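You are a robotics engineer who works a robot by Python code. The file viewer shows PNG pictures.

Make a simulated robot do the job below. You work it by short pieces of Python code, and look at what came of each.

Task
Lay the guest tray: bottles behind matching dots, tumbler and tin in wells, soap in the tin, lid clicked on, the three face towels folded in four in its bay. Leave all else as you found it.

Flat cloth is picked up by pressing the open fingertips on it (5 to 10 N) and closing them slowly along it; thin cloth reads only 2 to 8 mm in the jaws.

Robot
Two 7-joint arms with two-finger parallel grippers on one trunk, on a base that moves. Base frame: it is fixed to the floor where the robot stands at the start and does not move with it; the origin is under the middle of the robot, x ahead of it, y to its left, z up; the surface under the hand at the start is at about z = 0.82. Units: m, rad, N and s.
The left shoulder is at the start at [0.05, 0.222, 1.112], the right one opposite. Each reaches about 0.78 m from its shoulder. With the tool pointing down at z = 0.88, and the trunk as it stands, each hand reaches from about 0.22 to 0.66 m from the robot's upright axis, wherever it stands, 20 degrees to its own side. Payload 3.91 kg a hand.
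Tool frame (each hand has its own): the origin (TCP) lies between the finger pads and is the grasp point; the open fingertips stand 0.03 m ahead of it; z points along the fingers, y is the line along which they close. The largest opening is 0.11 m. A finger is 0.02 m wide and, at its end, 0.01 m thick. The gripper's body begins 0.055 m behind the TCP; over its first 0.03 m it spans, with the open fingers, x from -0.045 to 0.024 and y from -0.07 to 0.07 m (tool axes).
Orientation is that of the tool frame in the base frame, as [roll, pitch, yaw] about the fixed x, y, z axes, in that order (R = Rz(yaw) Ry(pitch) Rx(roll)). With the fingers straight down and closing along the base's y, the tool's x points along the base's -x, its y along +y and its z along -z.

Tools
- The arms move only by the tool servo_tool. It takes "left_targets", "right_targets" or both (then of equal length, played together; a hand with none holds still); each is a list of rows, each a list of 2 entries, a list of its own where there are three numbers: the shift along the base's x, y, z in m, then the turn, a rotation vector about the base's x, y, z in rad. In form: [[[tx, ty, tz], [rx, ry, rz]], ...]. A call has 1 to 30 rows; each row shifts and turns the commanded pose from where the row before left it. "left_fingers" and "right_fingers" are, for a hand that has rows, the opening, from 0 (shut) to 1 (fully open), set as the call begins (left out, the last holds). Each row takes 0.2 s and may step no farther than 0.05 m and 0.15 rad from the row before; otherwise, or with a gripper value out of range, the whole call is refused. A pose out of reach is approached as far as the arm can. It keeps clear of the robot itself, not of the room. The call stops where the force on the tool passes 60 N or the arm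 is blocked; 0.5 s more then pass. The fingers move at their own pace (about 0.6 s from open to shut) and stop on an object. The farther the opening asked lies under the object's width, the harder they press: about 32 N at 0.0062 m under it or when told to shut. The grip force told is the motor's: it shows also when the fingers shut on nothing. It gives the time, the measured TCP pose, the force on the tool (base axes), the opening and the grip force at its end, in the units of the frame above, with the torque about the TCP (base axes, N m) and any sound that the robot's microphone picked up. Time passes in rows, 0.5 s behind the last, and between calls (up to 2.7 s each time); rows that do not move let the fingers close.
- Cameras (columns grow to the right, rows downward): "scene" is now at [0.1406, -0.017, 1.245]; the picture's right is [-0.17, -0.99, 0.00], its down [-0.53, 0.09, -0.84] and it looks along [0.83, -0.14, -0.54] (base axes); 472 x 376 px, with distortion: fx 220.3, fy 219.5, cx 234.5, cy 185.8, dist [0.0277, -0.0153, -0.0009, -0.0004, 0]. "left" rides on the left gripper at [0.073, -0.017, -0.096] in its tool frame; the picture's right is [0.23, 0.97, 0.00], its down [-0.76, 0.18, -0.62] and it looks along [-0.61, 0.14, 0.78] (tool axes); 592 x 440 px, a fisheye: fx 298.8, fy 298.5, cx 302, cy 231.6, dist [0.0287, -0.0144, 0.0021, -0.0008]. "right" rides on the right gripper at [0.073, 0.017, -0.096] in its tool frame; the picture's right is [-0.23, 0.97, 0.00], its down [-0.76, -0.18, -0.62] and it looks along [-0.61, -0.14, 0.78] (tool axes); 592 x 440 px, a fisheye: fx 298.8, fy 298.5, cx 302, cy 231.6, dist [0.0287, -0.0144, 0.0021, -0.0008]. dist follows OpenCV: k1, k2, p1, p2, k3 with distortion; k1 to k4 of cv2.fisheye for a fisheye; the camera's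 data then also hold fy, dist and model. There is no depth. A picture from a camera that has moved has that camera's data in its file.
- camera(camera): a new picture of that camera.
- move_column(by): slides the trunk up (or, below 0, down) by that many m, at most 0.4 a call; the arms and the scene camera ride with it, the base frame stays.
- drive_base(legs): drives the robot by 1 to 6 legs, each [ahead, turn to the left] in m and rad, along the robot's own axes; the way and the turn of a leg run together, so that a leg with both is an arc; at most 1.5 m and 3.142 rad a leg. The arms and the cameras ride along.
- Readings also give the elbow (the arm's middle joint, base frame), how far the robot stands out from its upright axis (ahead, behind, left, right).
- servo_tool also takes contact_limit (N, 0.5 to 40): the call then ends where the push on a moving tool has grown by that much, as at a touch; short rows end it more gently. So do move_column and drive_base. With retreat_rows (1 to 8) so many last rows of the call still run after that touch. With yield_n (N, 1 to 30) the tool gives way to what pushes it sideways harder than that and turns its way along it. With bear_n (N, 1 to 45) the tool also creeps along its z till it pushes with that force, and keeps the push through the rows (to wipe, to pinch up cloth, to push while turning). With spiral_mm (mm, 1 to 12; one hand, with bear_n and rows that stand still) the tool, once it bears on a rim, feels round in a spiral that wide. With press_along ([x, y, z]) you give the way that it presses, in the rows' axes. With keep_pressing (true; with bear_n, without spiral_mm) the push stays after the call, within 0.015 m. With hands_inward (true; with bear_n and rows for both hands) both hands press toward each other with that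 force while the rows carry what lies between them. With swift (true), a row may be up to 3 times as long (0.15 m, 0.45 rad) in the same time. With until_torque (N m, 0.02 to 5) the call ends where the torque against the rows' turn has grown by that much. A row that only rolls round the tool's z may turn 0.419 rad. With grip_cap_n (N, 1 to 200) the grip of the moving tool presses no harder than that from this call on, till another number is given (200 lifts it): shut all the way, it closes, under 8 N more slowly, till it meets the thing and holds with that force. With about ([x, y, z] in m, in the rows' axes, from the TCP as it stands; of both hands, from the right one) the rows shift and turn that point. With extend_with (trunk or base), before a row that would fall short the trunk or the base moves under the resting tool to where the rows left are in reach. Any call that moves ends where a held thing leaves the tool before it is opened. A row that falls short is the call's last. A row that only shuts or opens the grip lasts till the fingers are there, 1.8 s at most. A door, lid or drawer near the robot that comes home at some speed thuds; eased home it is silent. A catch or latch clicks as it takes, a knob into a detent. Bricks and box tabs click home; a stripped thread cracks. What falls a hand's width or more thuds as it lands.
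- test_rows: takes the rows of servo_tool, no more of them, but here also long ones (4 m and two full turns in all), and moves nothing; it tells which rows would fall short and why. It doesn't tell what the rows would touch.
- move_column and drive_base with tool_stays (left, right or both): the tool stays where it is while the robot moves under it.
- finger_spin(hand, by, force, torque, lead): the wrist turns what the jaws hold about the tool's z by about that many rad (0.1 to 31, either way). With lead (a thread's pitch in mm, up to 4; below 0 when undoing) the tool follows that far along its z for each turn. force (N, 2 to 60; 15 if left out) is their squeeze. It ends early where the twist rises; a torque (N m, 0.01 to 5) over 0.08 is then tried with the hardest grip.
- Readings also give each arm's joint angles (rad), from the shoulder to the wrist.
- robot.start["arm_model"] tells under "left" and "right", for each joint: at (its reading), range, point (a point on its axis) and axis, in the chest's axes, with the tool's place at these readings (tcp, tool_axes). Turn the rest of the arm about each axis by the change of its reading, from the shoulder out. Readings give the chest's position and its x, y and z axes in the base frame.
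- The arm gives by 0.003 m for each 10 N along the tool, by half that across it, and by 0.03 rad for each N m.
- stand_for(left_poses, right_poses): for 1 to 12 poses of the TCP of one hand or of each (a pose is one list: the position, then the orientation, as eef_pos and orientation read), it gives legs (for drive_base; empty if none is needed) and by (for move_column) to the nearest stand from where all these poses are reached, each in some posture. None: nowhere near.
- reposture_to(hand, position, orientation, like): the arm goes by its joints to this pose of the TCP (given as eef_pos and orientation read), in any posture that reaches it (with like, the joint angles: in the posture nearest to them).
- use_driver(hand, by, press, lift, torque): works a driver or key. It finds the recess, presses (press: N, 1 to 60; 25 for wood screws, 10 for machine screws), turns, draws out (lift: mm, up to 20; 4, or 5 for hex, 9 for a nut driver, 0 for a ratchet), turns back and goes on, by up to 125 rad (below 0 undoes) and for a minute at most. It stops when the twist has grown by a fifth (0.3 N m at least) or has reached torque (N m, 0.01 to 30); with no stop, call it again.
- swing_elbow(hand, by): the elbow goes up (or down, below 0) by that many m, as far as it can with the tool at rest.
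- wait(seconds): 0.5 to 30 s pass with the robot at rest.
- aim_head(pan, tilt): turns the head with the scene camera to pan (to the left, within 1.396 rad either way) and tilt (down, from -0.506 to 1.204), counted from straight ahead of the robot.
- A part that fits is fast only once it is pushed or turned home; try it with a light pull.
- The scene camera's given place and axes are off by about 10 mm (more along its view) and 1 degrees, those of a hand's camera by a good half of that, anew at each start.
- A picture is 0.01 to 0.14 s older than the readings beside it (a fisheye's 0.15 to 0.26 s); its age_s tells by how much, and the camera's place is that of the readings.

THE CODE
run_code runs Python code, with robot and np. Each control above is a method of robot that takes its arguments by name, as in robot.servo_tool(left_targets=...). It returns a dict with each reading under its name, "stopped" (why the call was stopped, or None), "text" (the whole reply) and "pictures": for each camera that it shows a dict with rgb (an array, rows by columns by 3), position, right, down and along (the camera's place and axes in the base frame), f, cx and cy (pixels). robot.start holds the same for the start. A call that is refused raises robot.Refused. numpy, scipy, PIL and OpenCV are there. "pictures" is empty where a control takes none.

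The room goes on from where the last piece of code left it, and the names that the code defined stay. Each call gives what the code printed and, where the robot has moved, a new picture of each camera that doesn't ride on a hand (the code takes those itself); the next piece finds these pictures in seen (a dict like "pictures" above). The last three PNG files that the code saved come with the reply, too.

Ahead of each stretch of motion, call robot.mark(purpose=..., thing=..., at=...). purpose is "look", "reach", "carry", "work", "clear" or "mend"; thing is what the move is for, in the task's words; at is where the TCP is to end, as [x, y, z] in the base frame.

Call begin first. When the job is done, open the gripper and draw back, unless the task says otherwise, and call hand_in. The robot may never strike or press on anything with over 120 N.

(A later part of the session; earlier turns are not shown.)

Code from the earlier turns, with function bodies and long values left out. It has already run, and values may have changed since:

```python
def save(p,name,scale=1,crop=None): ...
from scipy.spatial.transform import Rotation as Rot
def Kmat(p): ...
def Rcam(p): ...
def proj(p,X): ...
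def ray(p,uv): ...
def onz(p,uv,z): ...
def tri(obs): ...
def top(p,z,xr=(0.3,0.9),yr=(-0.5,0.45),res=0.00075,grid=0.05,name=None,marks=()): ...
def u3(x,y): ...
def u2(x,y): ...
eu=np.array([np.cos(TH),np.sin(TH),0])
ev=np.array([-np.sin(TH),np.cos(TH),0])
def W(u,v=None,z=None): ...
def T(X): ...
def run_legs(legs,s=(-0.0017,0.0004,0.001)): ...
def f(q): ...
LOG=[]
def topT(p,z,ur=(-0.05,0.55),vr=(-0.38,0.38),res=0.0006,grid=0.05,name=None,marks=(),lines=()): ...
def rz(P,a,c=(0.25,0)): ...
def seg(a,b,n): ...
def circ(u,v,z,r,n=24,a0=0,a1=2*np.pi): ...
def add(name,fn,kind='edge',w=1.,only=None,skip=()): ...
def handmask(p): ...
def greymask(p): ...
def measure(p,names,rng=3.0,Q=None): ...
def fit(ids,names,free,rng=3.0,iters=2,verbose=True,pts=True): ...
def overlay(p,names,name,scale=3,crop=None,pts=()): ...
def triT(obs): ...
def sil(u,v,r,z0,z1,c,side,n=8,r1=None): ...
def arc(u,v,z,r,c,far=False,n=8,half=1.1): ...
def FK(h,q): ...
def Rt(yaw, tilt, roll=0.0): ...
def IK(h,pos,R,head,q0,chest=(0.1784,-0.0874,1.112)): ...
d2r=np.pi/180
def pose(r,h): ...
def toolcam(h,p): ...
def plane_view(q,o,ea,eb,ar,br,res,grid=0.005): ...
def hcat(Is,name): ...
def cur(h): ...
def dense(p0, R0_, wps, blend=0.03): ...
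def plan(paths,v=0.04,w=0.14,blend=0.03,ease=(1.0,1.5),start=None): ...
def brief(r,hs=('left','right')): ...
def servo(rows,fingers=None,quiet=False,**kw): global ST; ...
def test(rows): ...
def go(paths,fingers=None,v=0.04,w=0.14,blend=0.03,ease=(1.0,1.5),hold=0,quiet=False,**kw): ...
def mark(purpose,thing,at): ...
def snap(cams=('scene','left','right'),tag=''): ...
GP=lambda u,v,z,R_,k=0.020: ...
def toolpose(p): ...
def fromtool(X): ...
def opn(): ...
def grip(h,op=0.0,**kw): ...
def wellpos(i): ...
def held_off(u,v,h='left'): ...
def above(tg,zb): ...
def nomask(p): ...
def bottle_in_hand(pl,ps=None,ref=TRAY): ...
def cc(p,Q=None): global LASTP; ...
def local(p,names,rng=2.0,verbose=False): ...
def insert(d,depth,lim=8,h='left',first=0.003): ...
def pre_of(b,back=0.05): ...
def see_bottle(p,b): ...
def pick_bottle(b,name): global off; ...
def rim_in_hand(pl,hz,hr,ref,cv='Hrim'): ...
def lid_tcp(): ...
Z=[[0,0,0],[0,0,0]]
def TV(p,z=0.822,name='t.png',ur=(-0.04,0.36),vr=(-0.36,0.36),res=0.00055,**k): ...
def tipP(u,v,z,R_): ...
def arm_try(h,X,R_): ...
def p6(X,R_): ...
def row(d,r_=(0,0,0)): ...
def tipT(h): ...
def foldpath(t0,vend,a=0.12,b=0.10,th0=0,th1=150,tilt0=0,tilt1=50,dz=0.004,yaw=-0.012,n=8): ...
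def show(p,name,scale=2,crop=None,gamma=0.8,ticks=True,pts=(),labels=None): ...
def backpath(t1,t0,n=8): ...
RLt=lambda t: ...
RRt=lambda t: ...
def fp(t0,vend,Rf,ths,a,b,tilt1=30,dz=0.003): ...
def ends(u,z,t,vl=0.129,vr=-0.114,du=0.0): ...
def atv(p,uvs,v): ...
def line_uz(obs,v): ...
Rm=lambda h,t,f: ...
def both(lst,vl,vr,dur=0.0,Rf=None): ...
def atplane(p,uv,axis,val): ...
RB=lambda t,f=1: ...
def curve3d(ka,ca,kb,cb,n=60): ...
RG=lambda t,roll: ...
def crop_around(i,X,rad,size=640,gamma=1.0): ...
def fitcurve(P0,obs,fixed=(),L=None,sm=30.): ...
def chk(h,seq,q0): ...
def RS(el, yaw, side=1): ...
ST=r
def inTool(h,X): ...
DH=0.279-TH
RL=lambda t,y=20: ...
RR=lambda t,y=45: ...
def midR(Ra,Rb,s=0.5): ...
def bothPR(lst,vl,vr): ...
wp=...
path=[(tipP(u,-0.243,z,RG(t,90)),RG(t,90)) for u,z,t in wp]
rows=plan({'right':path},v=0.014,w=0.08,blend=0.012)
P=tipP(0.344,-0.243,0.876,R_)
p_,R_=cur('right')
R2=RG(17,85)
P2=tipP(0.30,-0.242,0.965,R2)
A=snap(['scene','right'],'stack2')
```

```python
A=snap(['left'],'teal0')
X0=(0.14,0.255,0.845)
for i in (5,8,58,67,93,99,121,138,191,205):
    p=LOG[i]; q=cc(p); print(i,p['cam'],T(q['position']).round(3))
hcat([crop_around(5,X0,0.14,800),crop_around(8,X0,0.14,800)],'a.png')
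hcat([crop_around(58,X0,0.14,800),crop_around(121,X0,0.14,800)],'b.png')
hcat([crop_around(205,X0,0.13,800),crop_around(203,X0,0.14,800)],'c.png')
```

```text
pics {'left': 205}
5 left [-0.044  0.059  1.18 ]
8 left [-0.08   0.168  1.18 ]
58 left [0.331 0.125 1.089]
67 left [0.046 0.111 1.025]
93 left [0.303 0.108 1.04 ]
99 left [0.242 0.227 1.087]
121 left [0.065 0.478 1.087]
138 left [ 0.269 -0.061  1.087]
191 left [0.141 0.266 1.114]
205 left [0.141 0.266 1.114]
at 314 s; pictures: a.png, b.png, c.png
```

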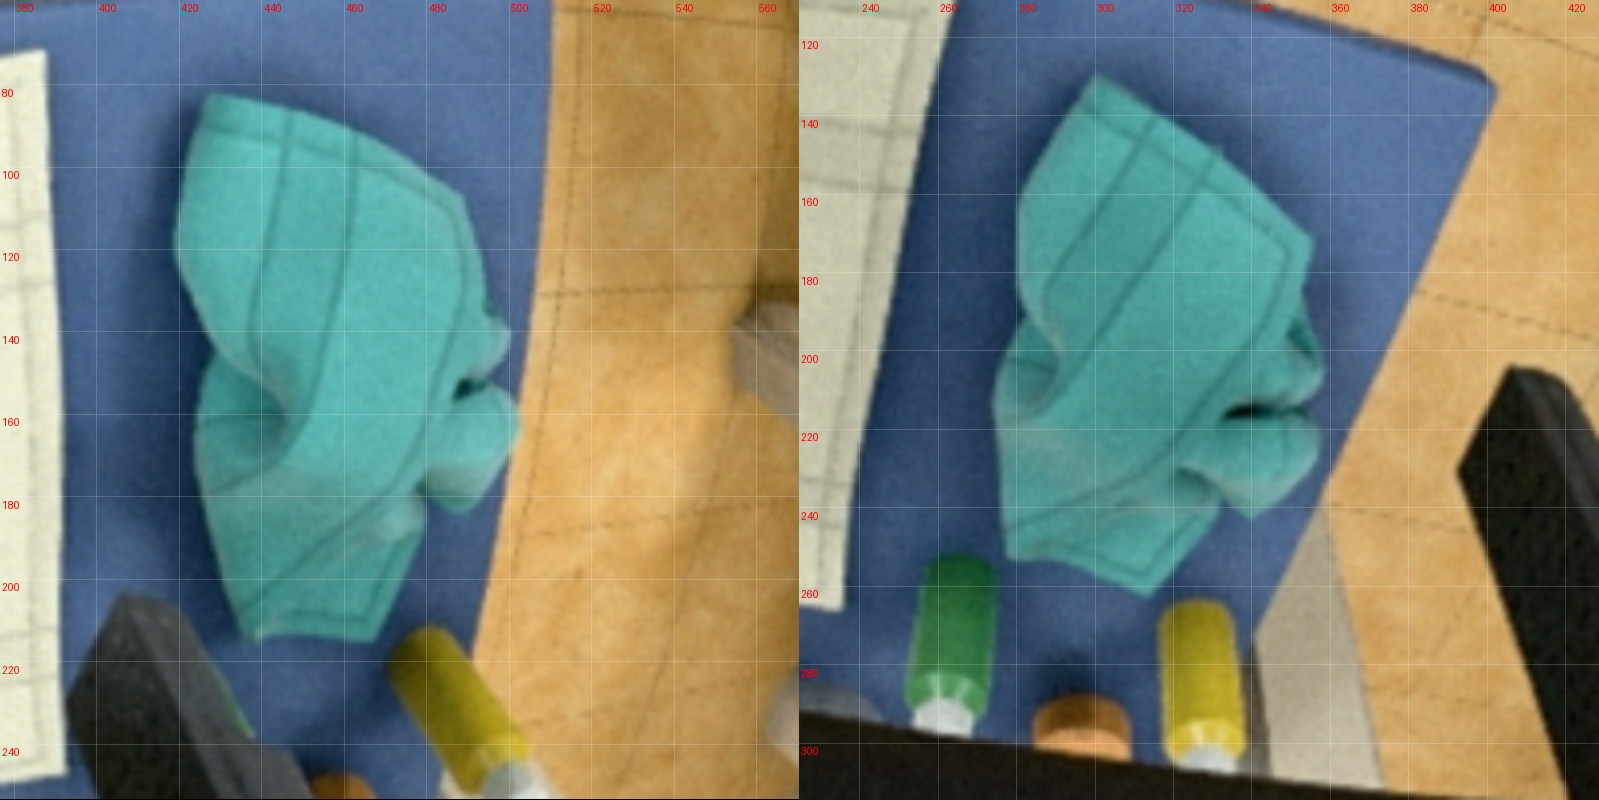

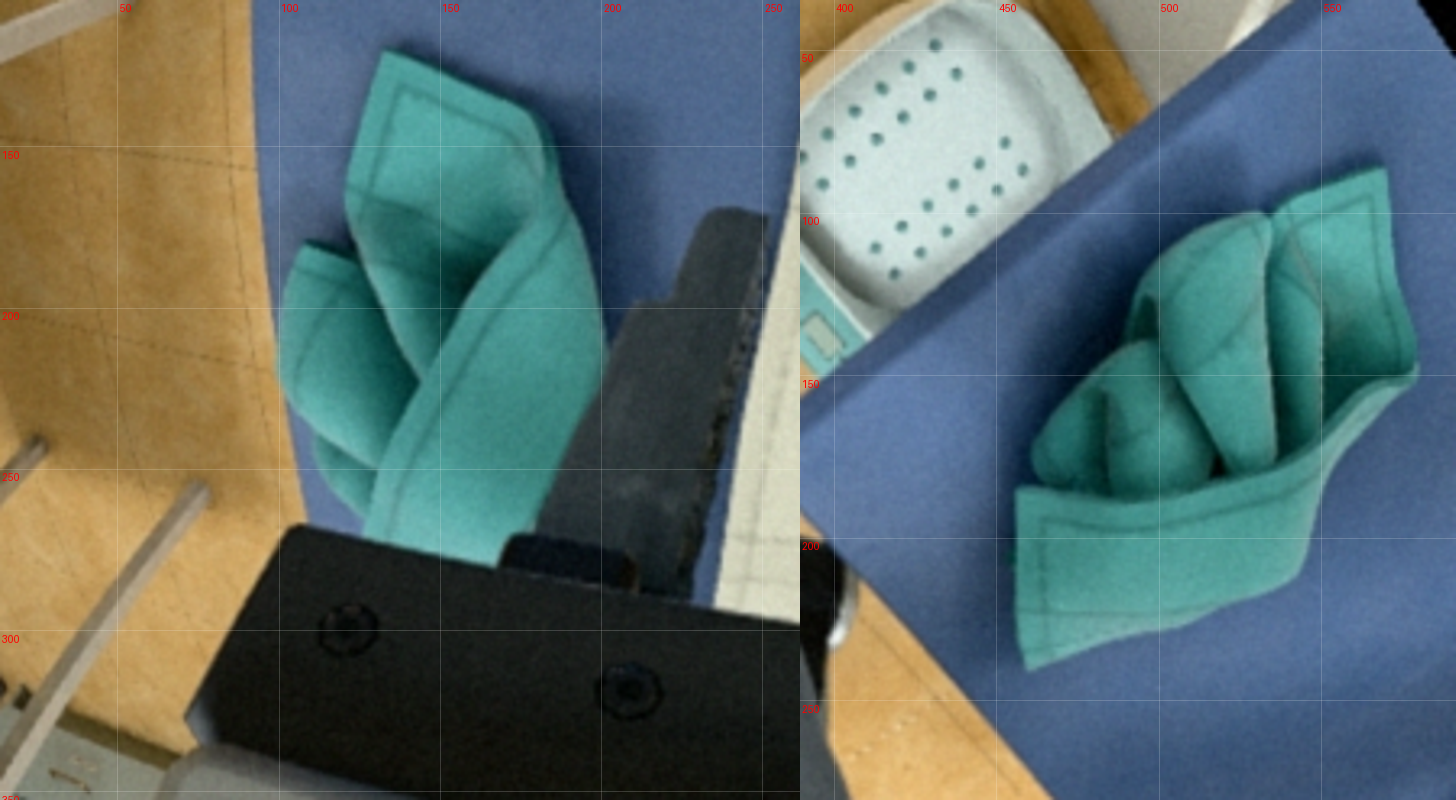

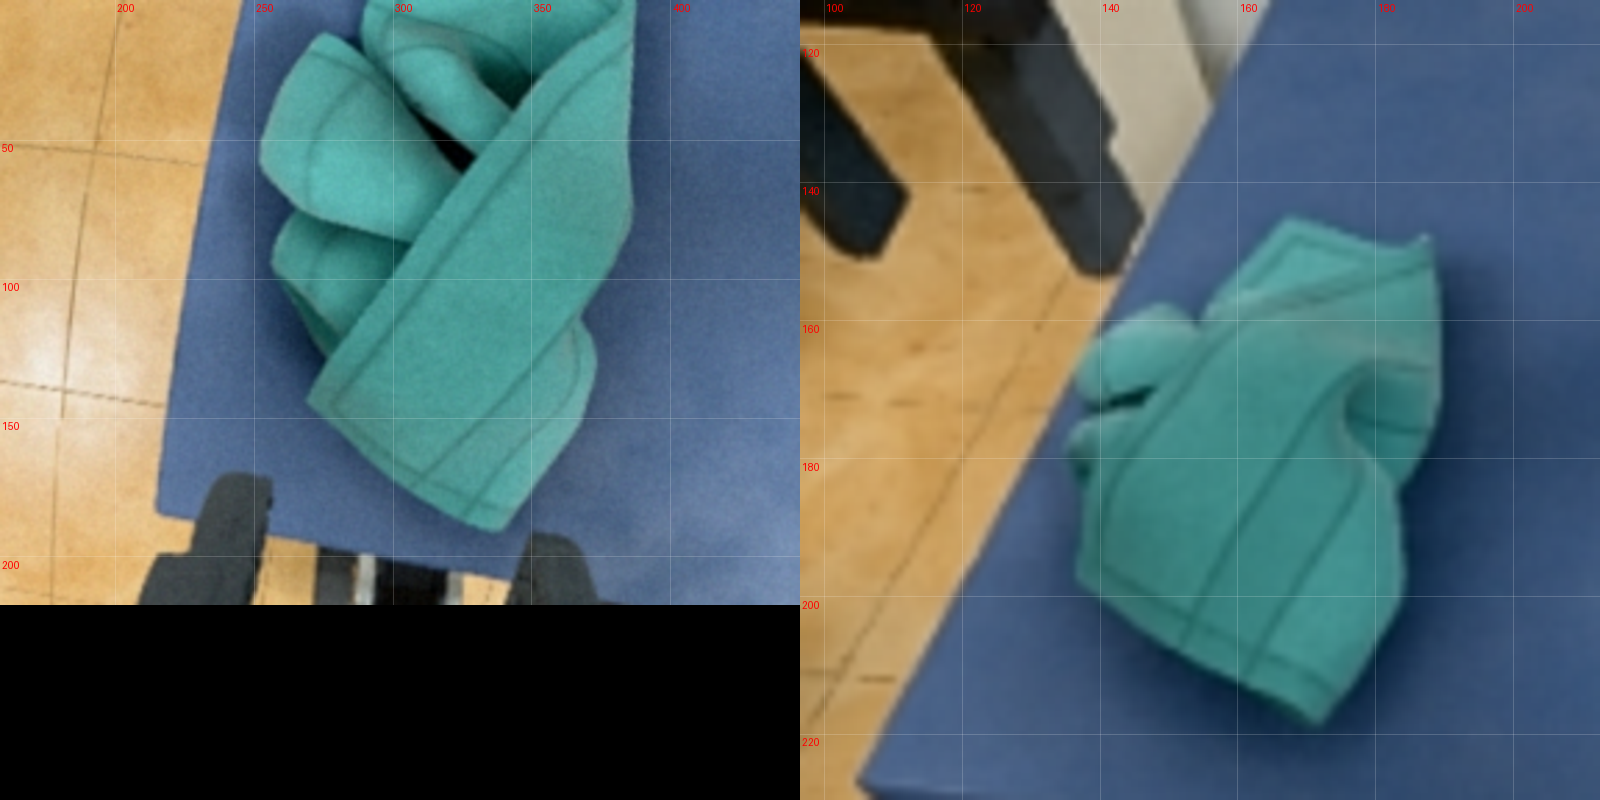

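```python
print('E',triT([(5,(488.5,107)),(8,(355.5,172)),(121,(455.5,184)),(205,(268.5,143.5)),(203,(136.7,197))]))
print('F',triT([(5,(467,214.5)),(8,(313,262.5)),(121,(569.5,85)),(58,(133,120.5)),(203,(167.5,145))]))
print('EH fold',triT([(5,(427,82.5)),(8,(300.5,130)),(121,(459.5,240)),(205,(338,190.5)),(203,(171.5,218.7))]))
print('EF curl',triT([(5,(438,215)),(8,(277.5,252.5)),(121,(579.5,149)),(203,(187.5,147.7))]))
hcat([show(LOG[121],None,7,crop=(440,110,560,250),gamma=0.7),show(LOG[205],None,7,crop=(240,60,380,200),gamma=0.7)],'a.png')
hcat([crop_around(67,X0,0.13,800,0.7),crop_around(99,X0,0.13,800,0.7)],'b.png')
hcat([crop_around(188,(0.1,0.25,0.85),0.1,800,0.7),crop_around(157,(0.1,0.25,0.85),0.1,800,0.7)],'c.png')
```

```text
E (array([0.0717, 0.2733, 0.8427]), [[-0.2, 0.7], [0.2, 0.5], [0.0, 0.7], [-0.5, -0.3], [-0.1, 0.7]])
F (array([0.2522, 0.2656, 0.8268]), [[-0.1, 0.9], [0.7, -0.0], [-0.6, 1.0], [-0.1, -0.7], [0.0, 0.2]])
EH fold (array([0.0364, 0.1929, 0.8337]), [[0.9, -0.3], [-0.2, -0.2], [-1.5, -0.3], [2.4, -0.6], [-0.2, -0.5]])
EF curl (array([0.2243, 0.2027, 0.8485]), [[-0.9, 0.3], [0.9, 0.3], [0.0, 0.4], [-0.1, 0.1]])
at 314 s; pictures: a.png, b.png, c.png
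```

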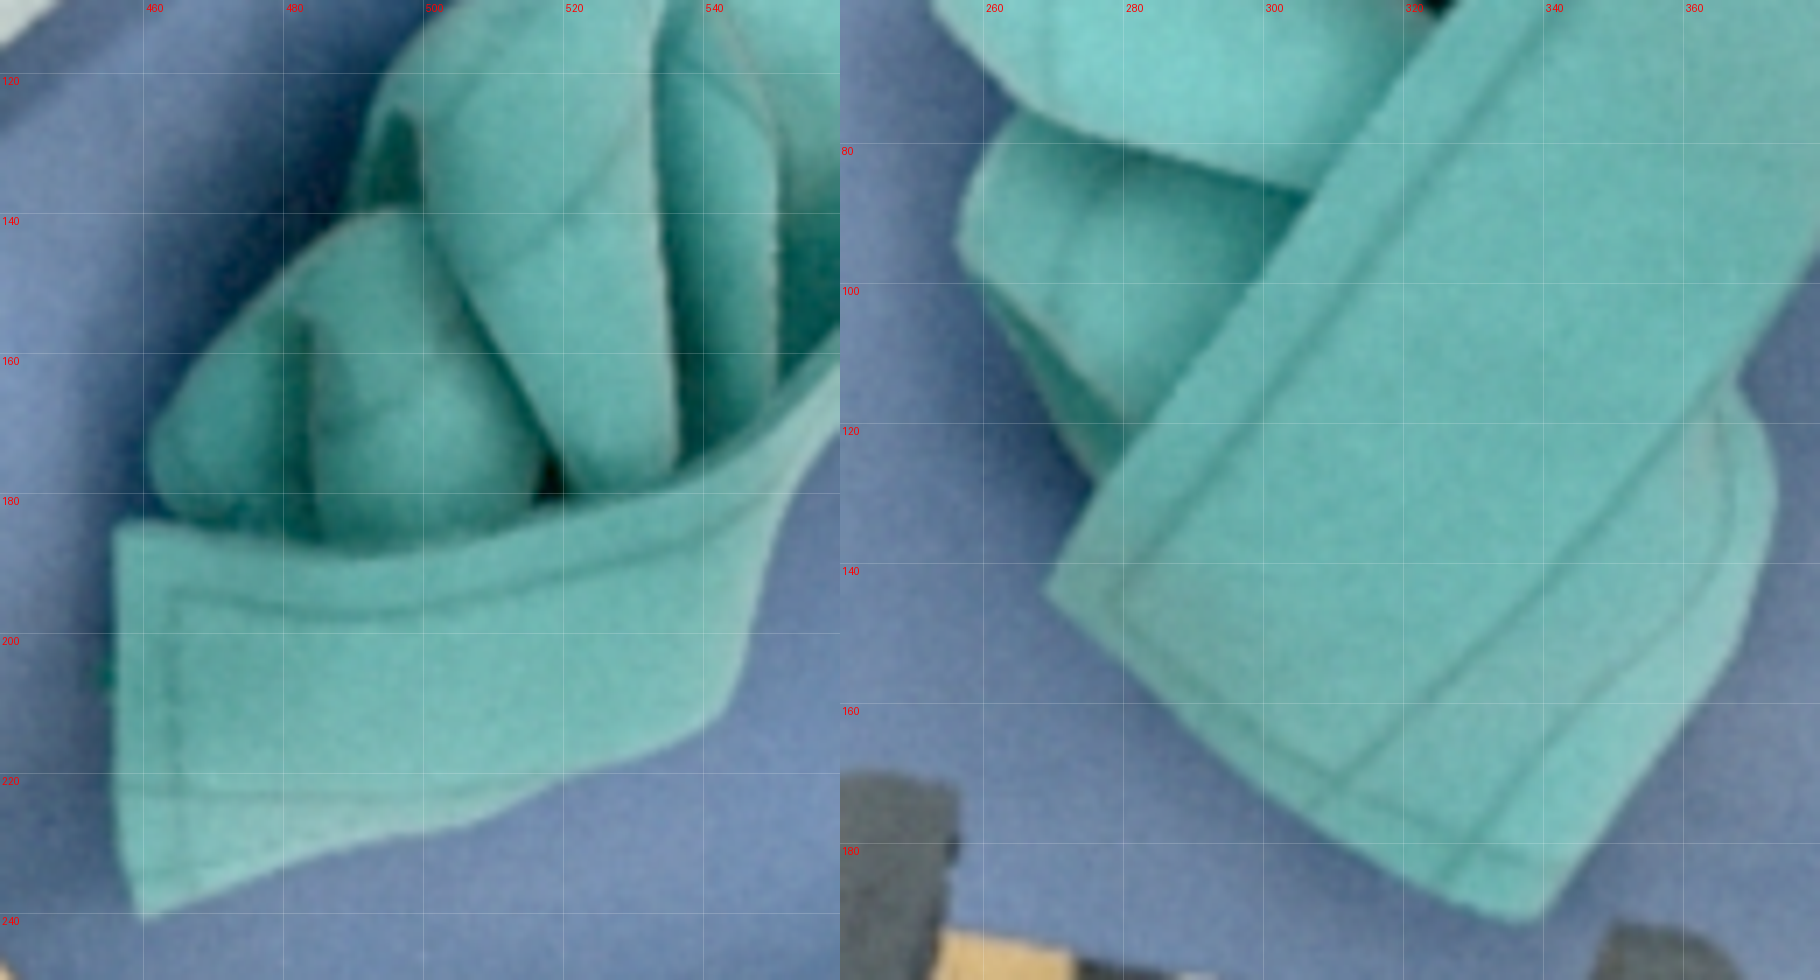

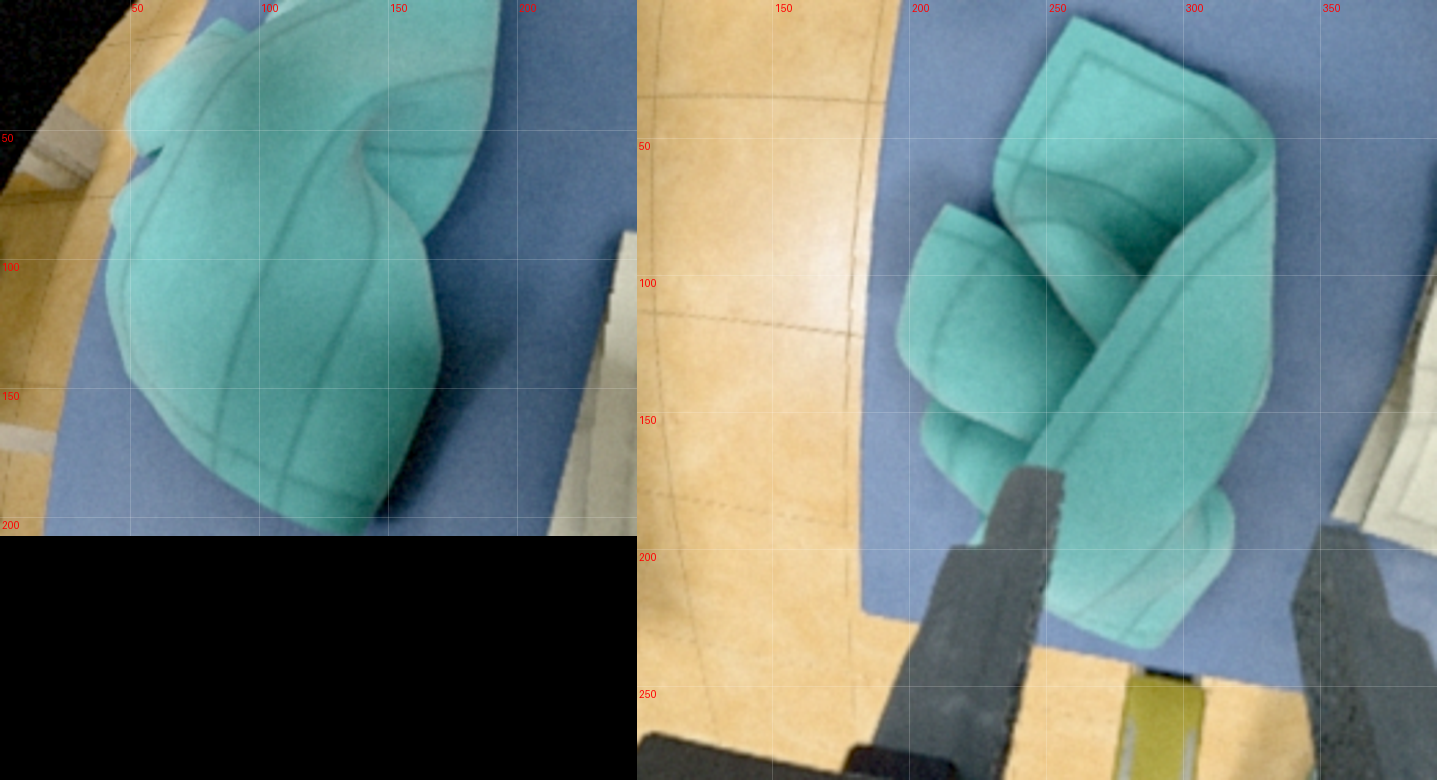

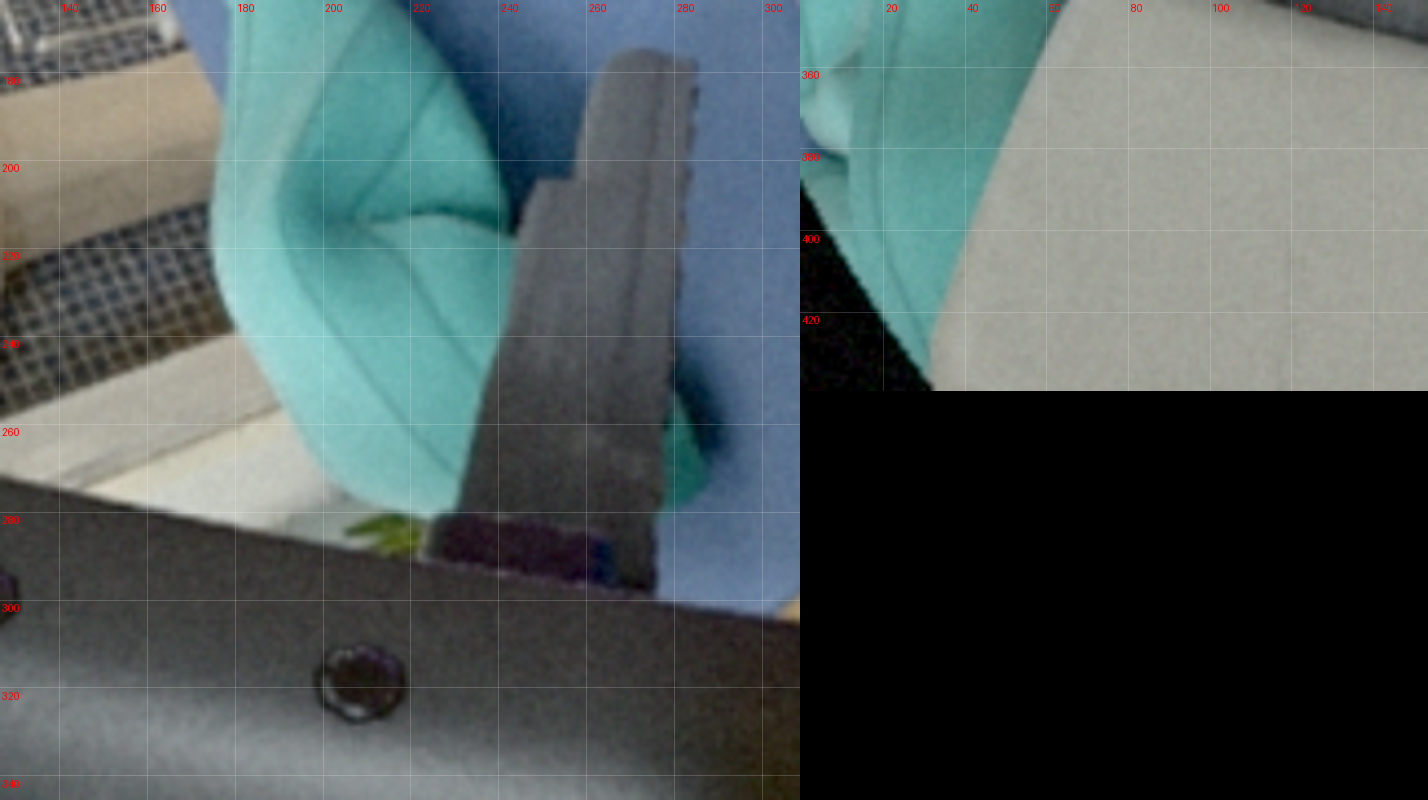

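```python
TV(LOG[99],0.827,'a.png',ur=(0.13,0.29),vr=(0.17,0.33),res=0.0002)
print(atplane(LOG[99],np.array([[260.5,5],[290,21],[315,35],[247,28],[234,52],[270,65],[298,85]]),2,0.827))
print('stripe1');print(curve3d(58,[(124,166),(145,170),(168,180)],99,[(234,57),(250,62),(272,66),(298,84)]).round(4))
print('stripe2');print(curve3d(58,[(130,170),(145,175),(155,195)],99,[(238,80),(250,78),(268,85),(283,102)]).round(4))
print('EF top');print(curve3d(58,[(181,150),(180,170),(165,188),(152,208)],99,[(331,52),(326,64),(310,78),(290,97),(275,118),(255,150)]).round(4))
```

```text
[[0.2535 0.2651 0.827 ]
 [0.2442 0.2393 0.827 ]
 [0.2368 0.2173 0.827 ]
 [0.2325 0.2724 0.827 ]
 [0.2105 0.2798 0.827 ]
 [0.2041 0.248  0.827 ]
 [0.1914 0.2214 0.827 ]]
stripe1
[[0.2064 0.272  0.8352 0.2   ]
 [0.2045 0.2489 0.8334 0.1   ]
 [0.1943 0.2265 0.8267 0.3   ]]
stripe2
[[0.1854 0.2787 0.8067 5.7   ]
 [0.1849 0.2626 0.8057 0.2   ]
 [0.181  0.2362 0.8381 0.2   ]]
EF top
[[0.2305 0.2056 0.8426 7.7   ]
 [0.2197 0.2048 0.8531 0.3   ]
 [0.2049 0.2152 0.863  0.2   ]
 [0.1826 0.2284 0.8642 0.3   ]]
at 314 s; pictures: a.png
```

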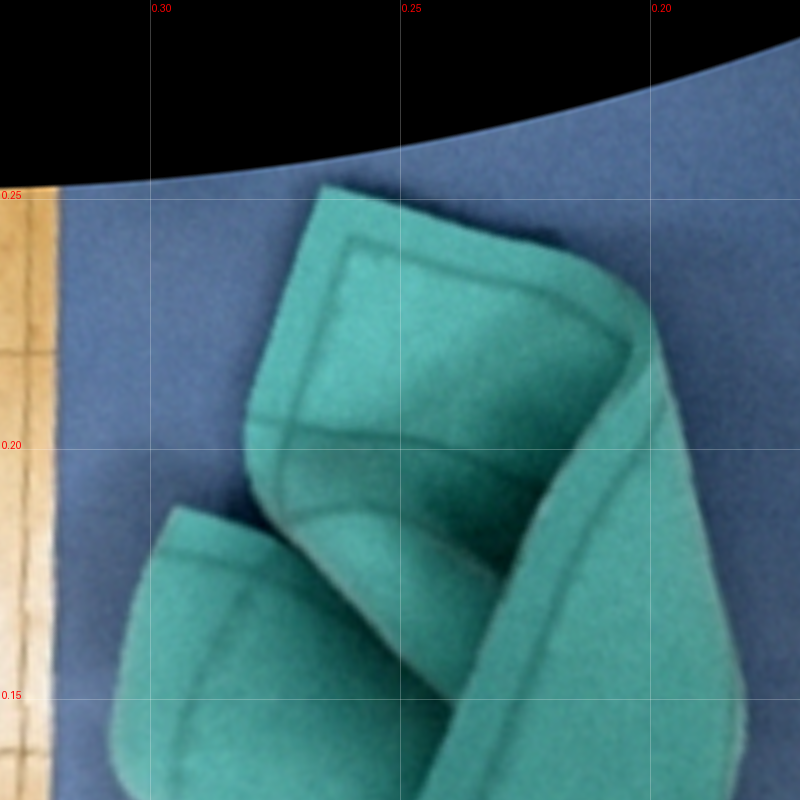

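```python
pF=np.array([0.2525,0.2655,0.827]); dF=np.array([-0.90,-0.435,0]); dF/=np.linalg.norm(dF)
RF=Rt(-64*d2r,0); cF=pF+0.029*dF
Rm=midR(cur('left')[1],RF,0.7)
path=[(tipP(0.2,0.253,0.94,Rm),Rm),(tipP(cF[0]+0.002,cF[1]+0.001,0.88,RF),RF)]
rows=plan({'left':path},v=0.028,w=0.14,blend=0.04)
Rh=lambda t,y: Rot.from_rotvec(-ev*t*d2r).as_matrix()@Rt(y*d2r,0)
for t in (20,30,40): chk('left',[(0.21,0.12,1.2,Rh(t,45),DH)],ST['left_joint angles'])
if 'every row' in test(rows)['text']:
    mark('reach','teal face towel',path[-1][0])
    r=servo(rows,{'left':0.046}); print(tipT('left'))
    A=snap(['scene','left'],'preF')
    show(A['left'],'a.png',2,pts=[pF,cF+0.023*dF,cF-0.023*dF],labels=['F','in','out']); TV(A['left'],0.827,'b.png',ur=(0.13,0.29),vr=(0.17,0.33),res=0.0002)
```

```text
left (0.21, 0.12, 1.2) dh 0.12100000000000002 err 0.000 0.000 [ 2.15  0.14 -1.48  1.03 -1.4   1.76  1.59]
left (0.21, 0.12, 1.2) dh 0.12100000000000002 err 0.000 0.000 [ 2.15  0.24 -1.47  1.28 -1.52  1.65  1.72]
left (0.21, 0.12, 1.2) dh 0.12100000000000002 err 0.000 0.000 [ 2.13  0.32 -1.45  1.49 -1.68  1.57  1.85]
test 10 rows: every row is in reach
left T [0.2282 0.2543 0.9063] z [-0.002  0.005 -1.   ] y [-0.898 -0.439 -0.   ] F [-1.6 -0.5 -0.8] tq [-0.   -0.4   0.15] open 0.0458 0.0 q [ 1.57  0.44 -1.62  1.16 -1.55  1.52 -0.52]
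t 316.0 chest z 1.1126 | left joints allow a turn about the tool's z of: [2.443, -3.491]
[0.2282 0.2544 0.8798]
pics {'scene': 206, 'left': 207}
at 316 s; pictures: scene, a.png, b.png
```

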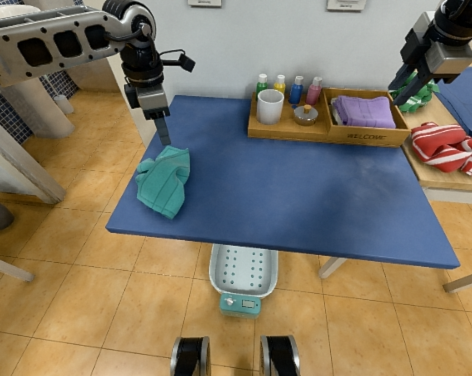

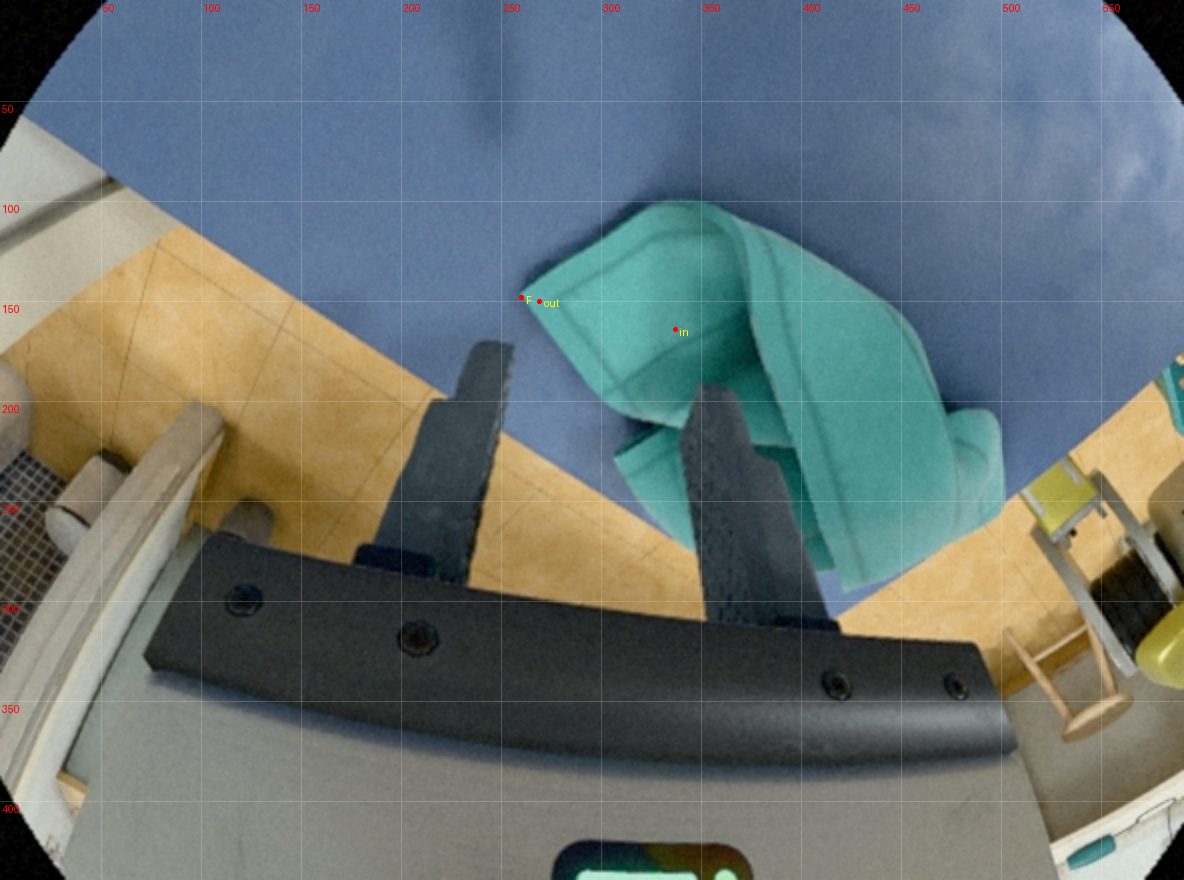

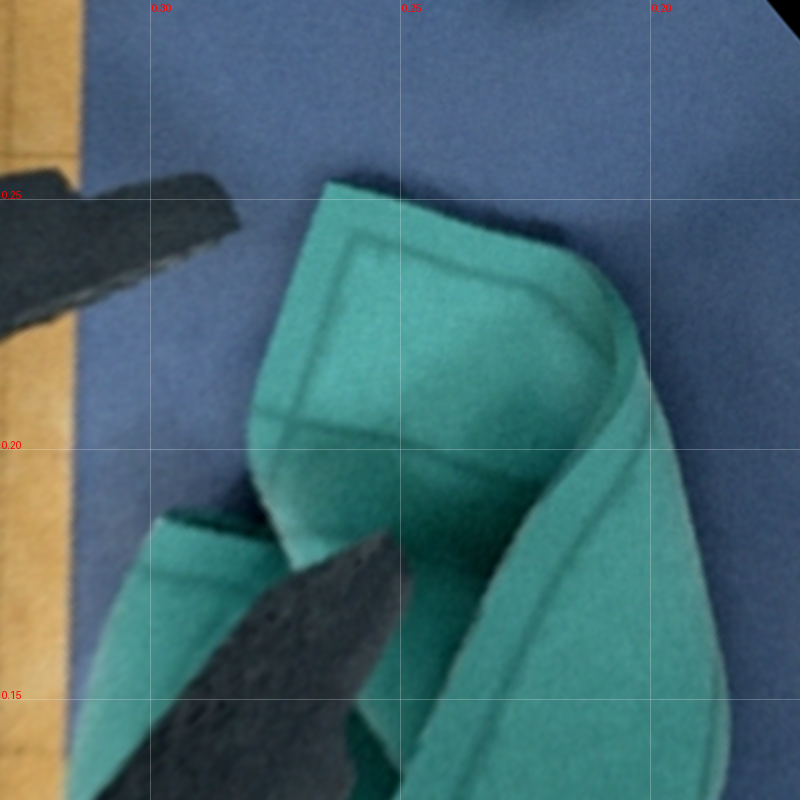

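```python
P=tipP(cF[0],cF[1]-0.0005,0.830,RF)
mark('reach','teal face towel',P)
r=go({'left':[(P,RF)]},v=0.016,ease=(1,2))
mark('work','teal face towel',P)
r=servo({'left':[Z]*3},bear_n=7); print(tipT('left'))
A=snap(['left'],'pressF'); show(A['left'],'a.png',3,crop=(170,40,470,300))
```

```text
left T [0.2266 0.2517 0.8569] z [ 0.     0.003 -1.   ] y [-0.897 -0.441 -0.002] F [-0.5 -1.6  0.1] tq [ 0.24 -0.07  0.25] open 0.0458 0.0 q [ 1.48  0.43 -1.65  1.15 -1.6   1.44 -0.51]
t 317.4 chest z 1.1126 | left joints allow a turn about the tool's z of: [2.443, -3.491]
left T [0.2266 0.2518 0.8537] z [-0.001  0.002 -1.   ] y [-0.897 -0.441  0.   ] F [-2.4 -0.6  6.9] tq [0.19 0.01 0.1 ] open 0.0458 0.1 q [ 1.48  0.43 -1.65  1.14 -1.6   1.43 -0.52]
t 318.4 chest z 1.1127 | left joints allow a turn about the tool's z of: [2.443, -3.491]
[0.2266 0.2518 0.8272]
pics {'left': 208}
at 318 s; pictures: scene, a.png
```

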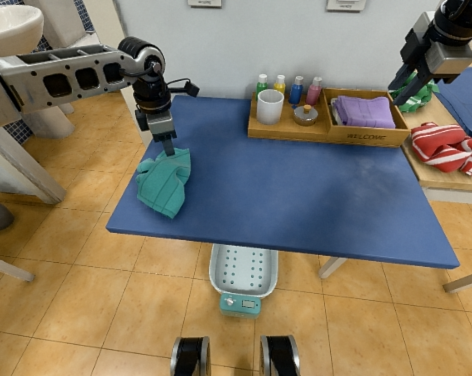

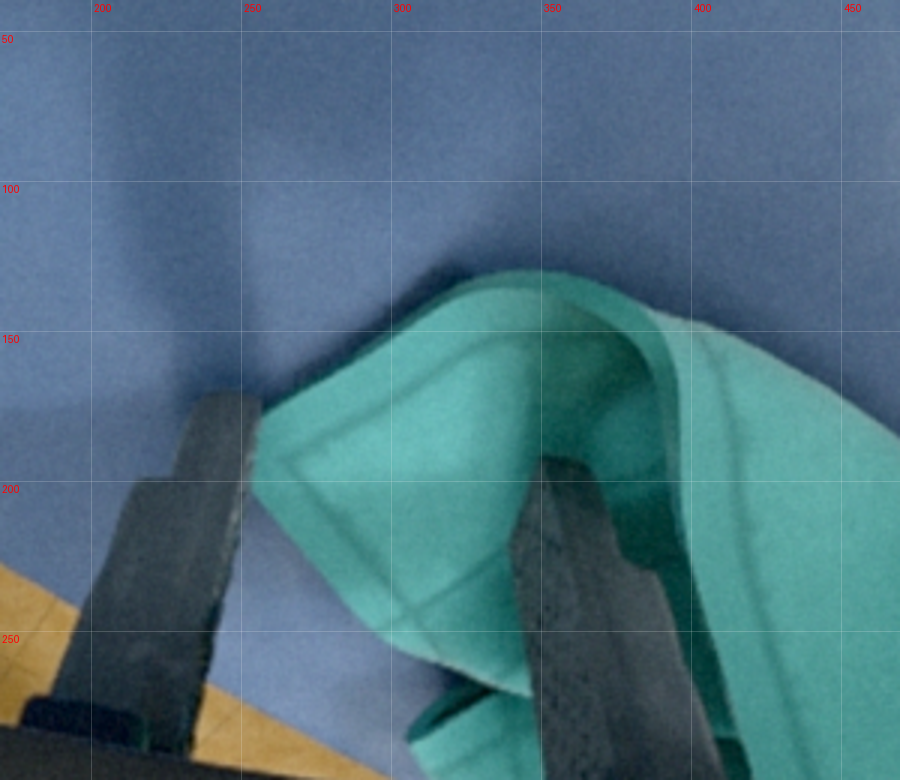

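```python
r=servo({'left':[row(0.004*dF)]*4+[Z]*2},{'left':0.0},bear_n=7,grip_cap_n=30); print(tipT('left'))
A=snap(['left'],'pinchF'); show(A['left'],'a.png',3,crop=(170,40,470,300))
```

```text
left T [0.2122 0.2444 0.8537] z [ 0.005 -0.003 -1.   ] y [-0.897 -0.442 -0.004] F [-1.5 -1.5  6.1] tq [ 0.23 -0.19  0.17] open 0.0065 4.1 q [ 1.48  0.47 -1.65  1.24 -1.61  1.42 -0.45]
t 320.0 chest z 1.1126 | left joints allow a turn about the tool's z of: [2.443, -3.491]
[0.2123 0.2443 0.8272]
pics {'left': 209}
at 320 s; pictures: scene, a.png
```

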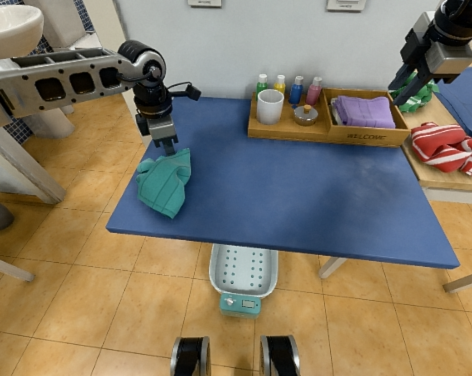

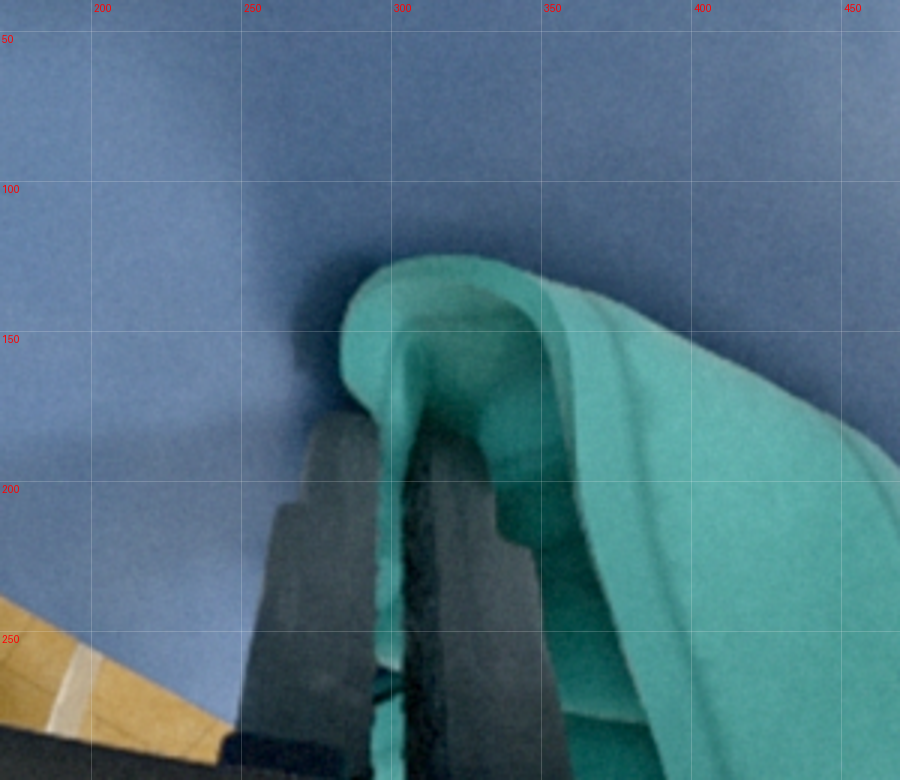

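```python
r=grip('left',0.0,grip_cap_n=30)
Rq=Rt(65*d2r,72*d2r)
Rr0=cur('right')[1]
pl=[(tipP(0.21,0.243,0.90,RF),RF),(tipP(0.205,0.21,1.05,Rh(12,-25)),Rh(12,-25)),(tipP(0.21,0.12,1.195,Rh(25,45)),Rh(25,45))]
pr=[(tipP(*x,midR(Rr0,Rq,s)),midR(Rr0,Rq,s)) for x,s in [((0.27,-0.22,0.97),0.15),((0.2,-0.15,0.975),0.5),((0.12,-0.06,0.975),1.0)]]
rows=plan({'left':pl,'right':pr},v=0.028,w=0.13,blend=0.05,ease=(2,3))
t=test(rows); chk('right',[(0.12,-0.06,0.975,Rq,DH)],ST['right_joint angles'])
```

```text
left T [0.2123 0.2443 0.8537] z [ 0.006 -0.005 -1.   ] y [-0.897 -0.442 -0.004] F [-1.8 -1.7  6.4] tq [ 0.24 -0.19  0.17] open 0.0065 4.2 q [ 1.48  0.47 -1.65  1.24 -1.61  1.42 -0.45]
t 320.3 chest z 1.1126 | left joints allow a turn about the tool's z of: [2.443, -3.491]
test 23 rows: every row is in reach
right (0.12, -0.06, 0.975) dh 0.12100000000000002 err 0.000 0.001 [ 0.99  1.45 -1.24  2.29 -1.03  0.24 -0.8 ]
at 320 s; pictures: scene
```

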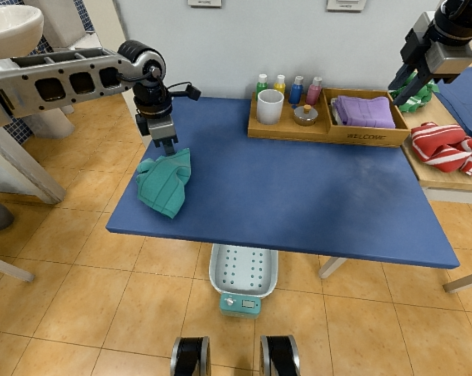

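```python
r=servo({'left':[row([0,0,0.003])]},{'left':0.0},grip_cap_n=33)
A=snap(['left'],'pinchF2'); show(A['left'],'a.png',3,crop=(170,40,470,300))
```

```text
left T [0.2122 0.2447 0.8542] z [ 0.005 -0.006 -1.   ] y [-0.897 -0.442 -0.002] F [-1.3 -2.   3. ] tq [ 0.17 -0.26  0.14] open 0.0034 32.1 q [ 1.48  0.47 -1.65  1.24 -1.61  1.42 -0.45]
t 321.3 chest z 1.1126 | left joints allow a turn about the tool's z of: [2.443, -3.491]
pics {'left': 210}
at 321 s; pictures: scene, a.png
```

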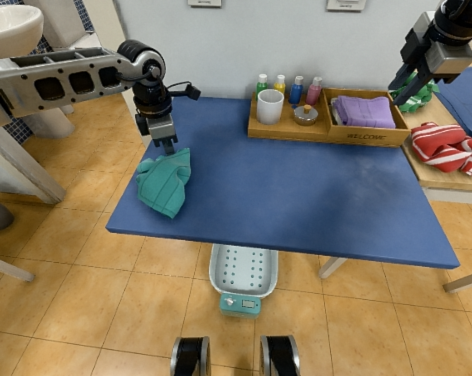

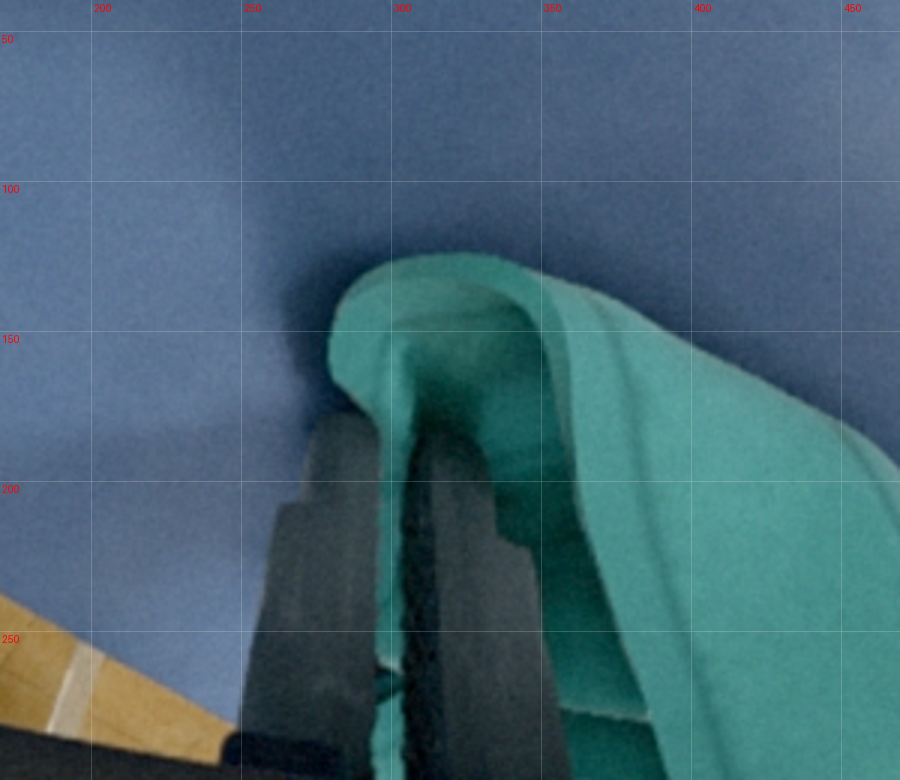

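```python
rows=plan({'left':pl,'right':pr},v=0.028,w=0.13,blend=0.05,ease=(2,3))
mark('carry','teal face towel',pl[-1][0])
r=servo(rows,{'right':0.036}); print(tipT('left'),tipT('right'))
A=snap(['scene','left','right'],'hangF'); show(A['left'],'a.png',1.5); show(A['right'],'b.png',2); show(A['scene'],'c.png',2.5)
```

```text
left T [0.1984 0.1195 1.2175] z [ 0.424 -0.002 -0.906] y [ 0.637 -0.71   0.3  ] F [-0.8 -1.   0.7] tq [0.05 0.02 0.14] open 0.0031 31.7 q [ 2.12  0.21 -1.44  1.2  -1.49  1.71  1.68]
right T [ 0.1094 -0.0831  0.9831] z [ 0.404  0.863 -0.304] y [ 0.906 -0.423  0.002] F [ 2.8 -1.3  2.5] tq [0.17 0.59 0.53] open 0.0359 0.0 q [ 1.5   1.45 -1.78  2.28 -0.79  0.18 -1.02]
t 326.5 chest z 1.1125 | left joints allow a turn about the tool's z of: [4.538, -1.222] | right joints allow a turn about the tool's z of: [4.887, -2.094]
[0.2096 0.1194 1.1935] [ 0.1201 -0.0603  0.975 ]
pics {'scene': 211, 'left': 212, 'right': 213}
at 327 s; pictures: scene, a.png, b.png, c.png
```

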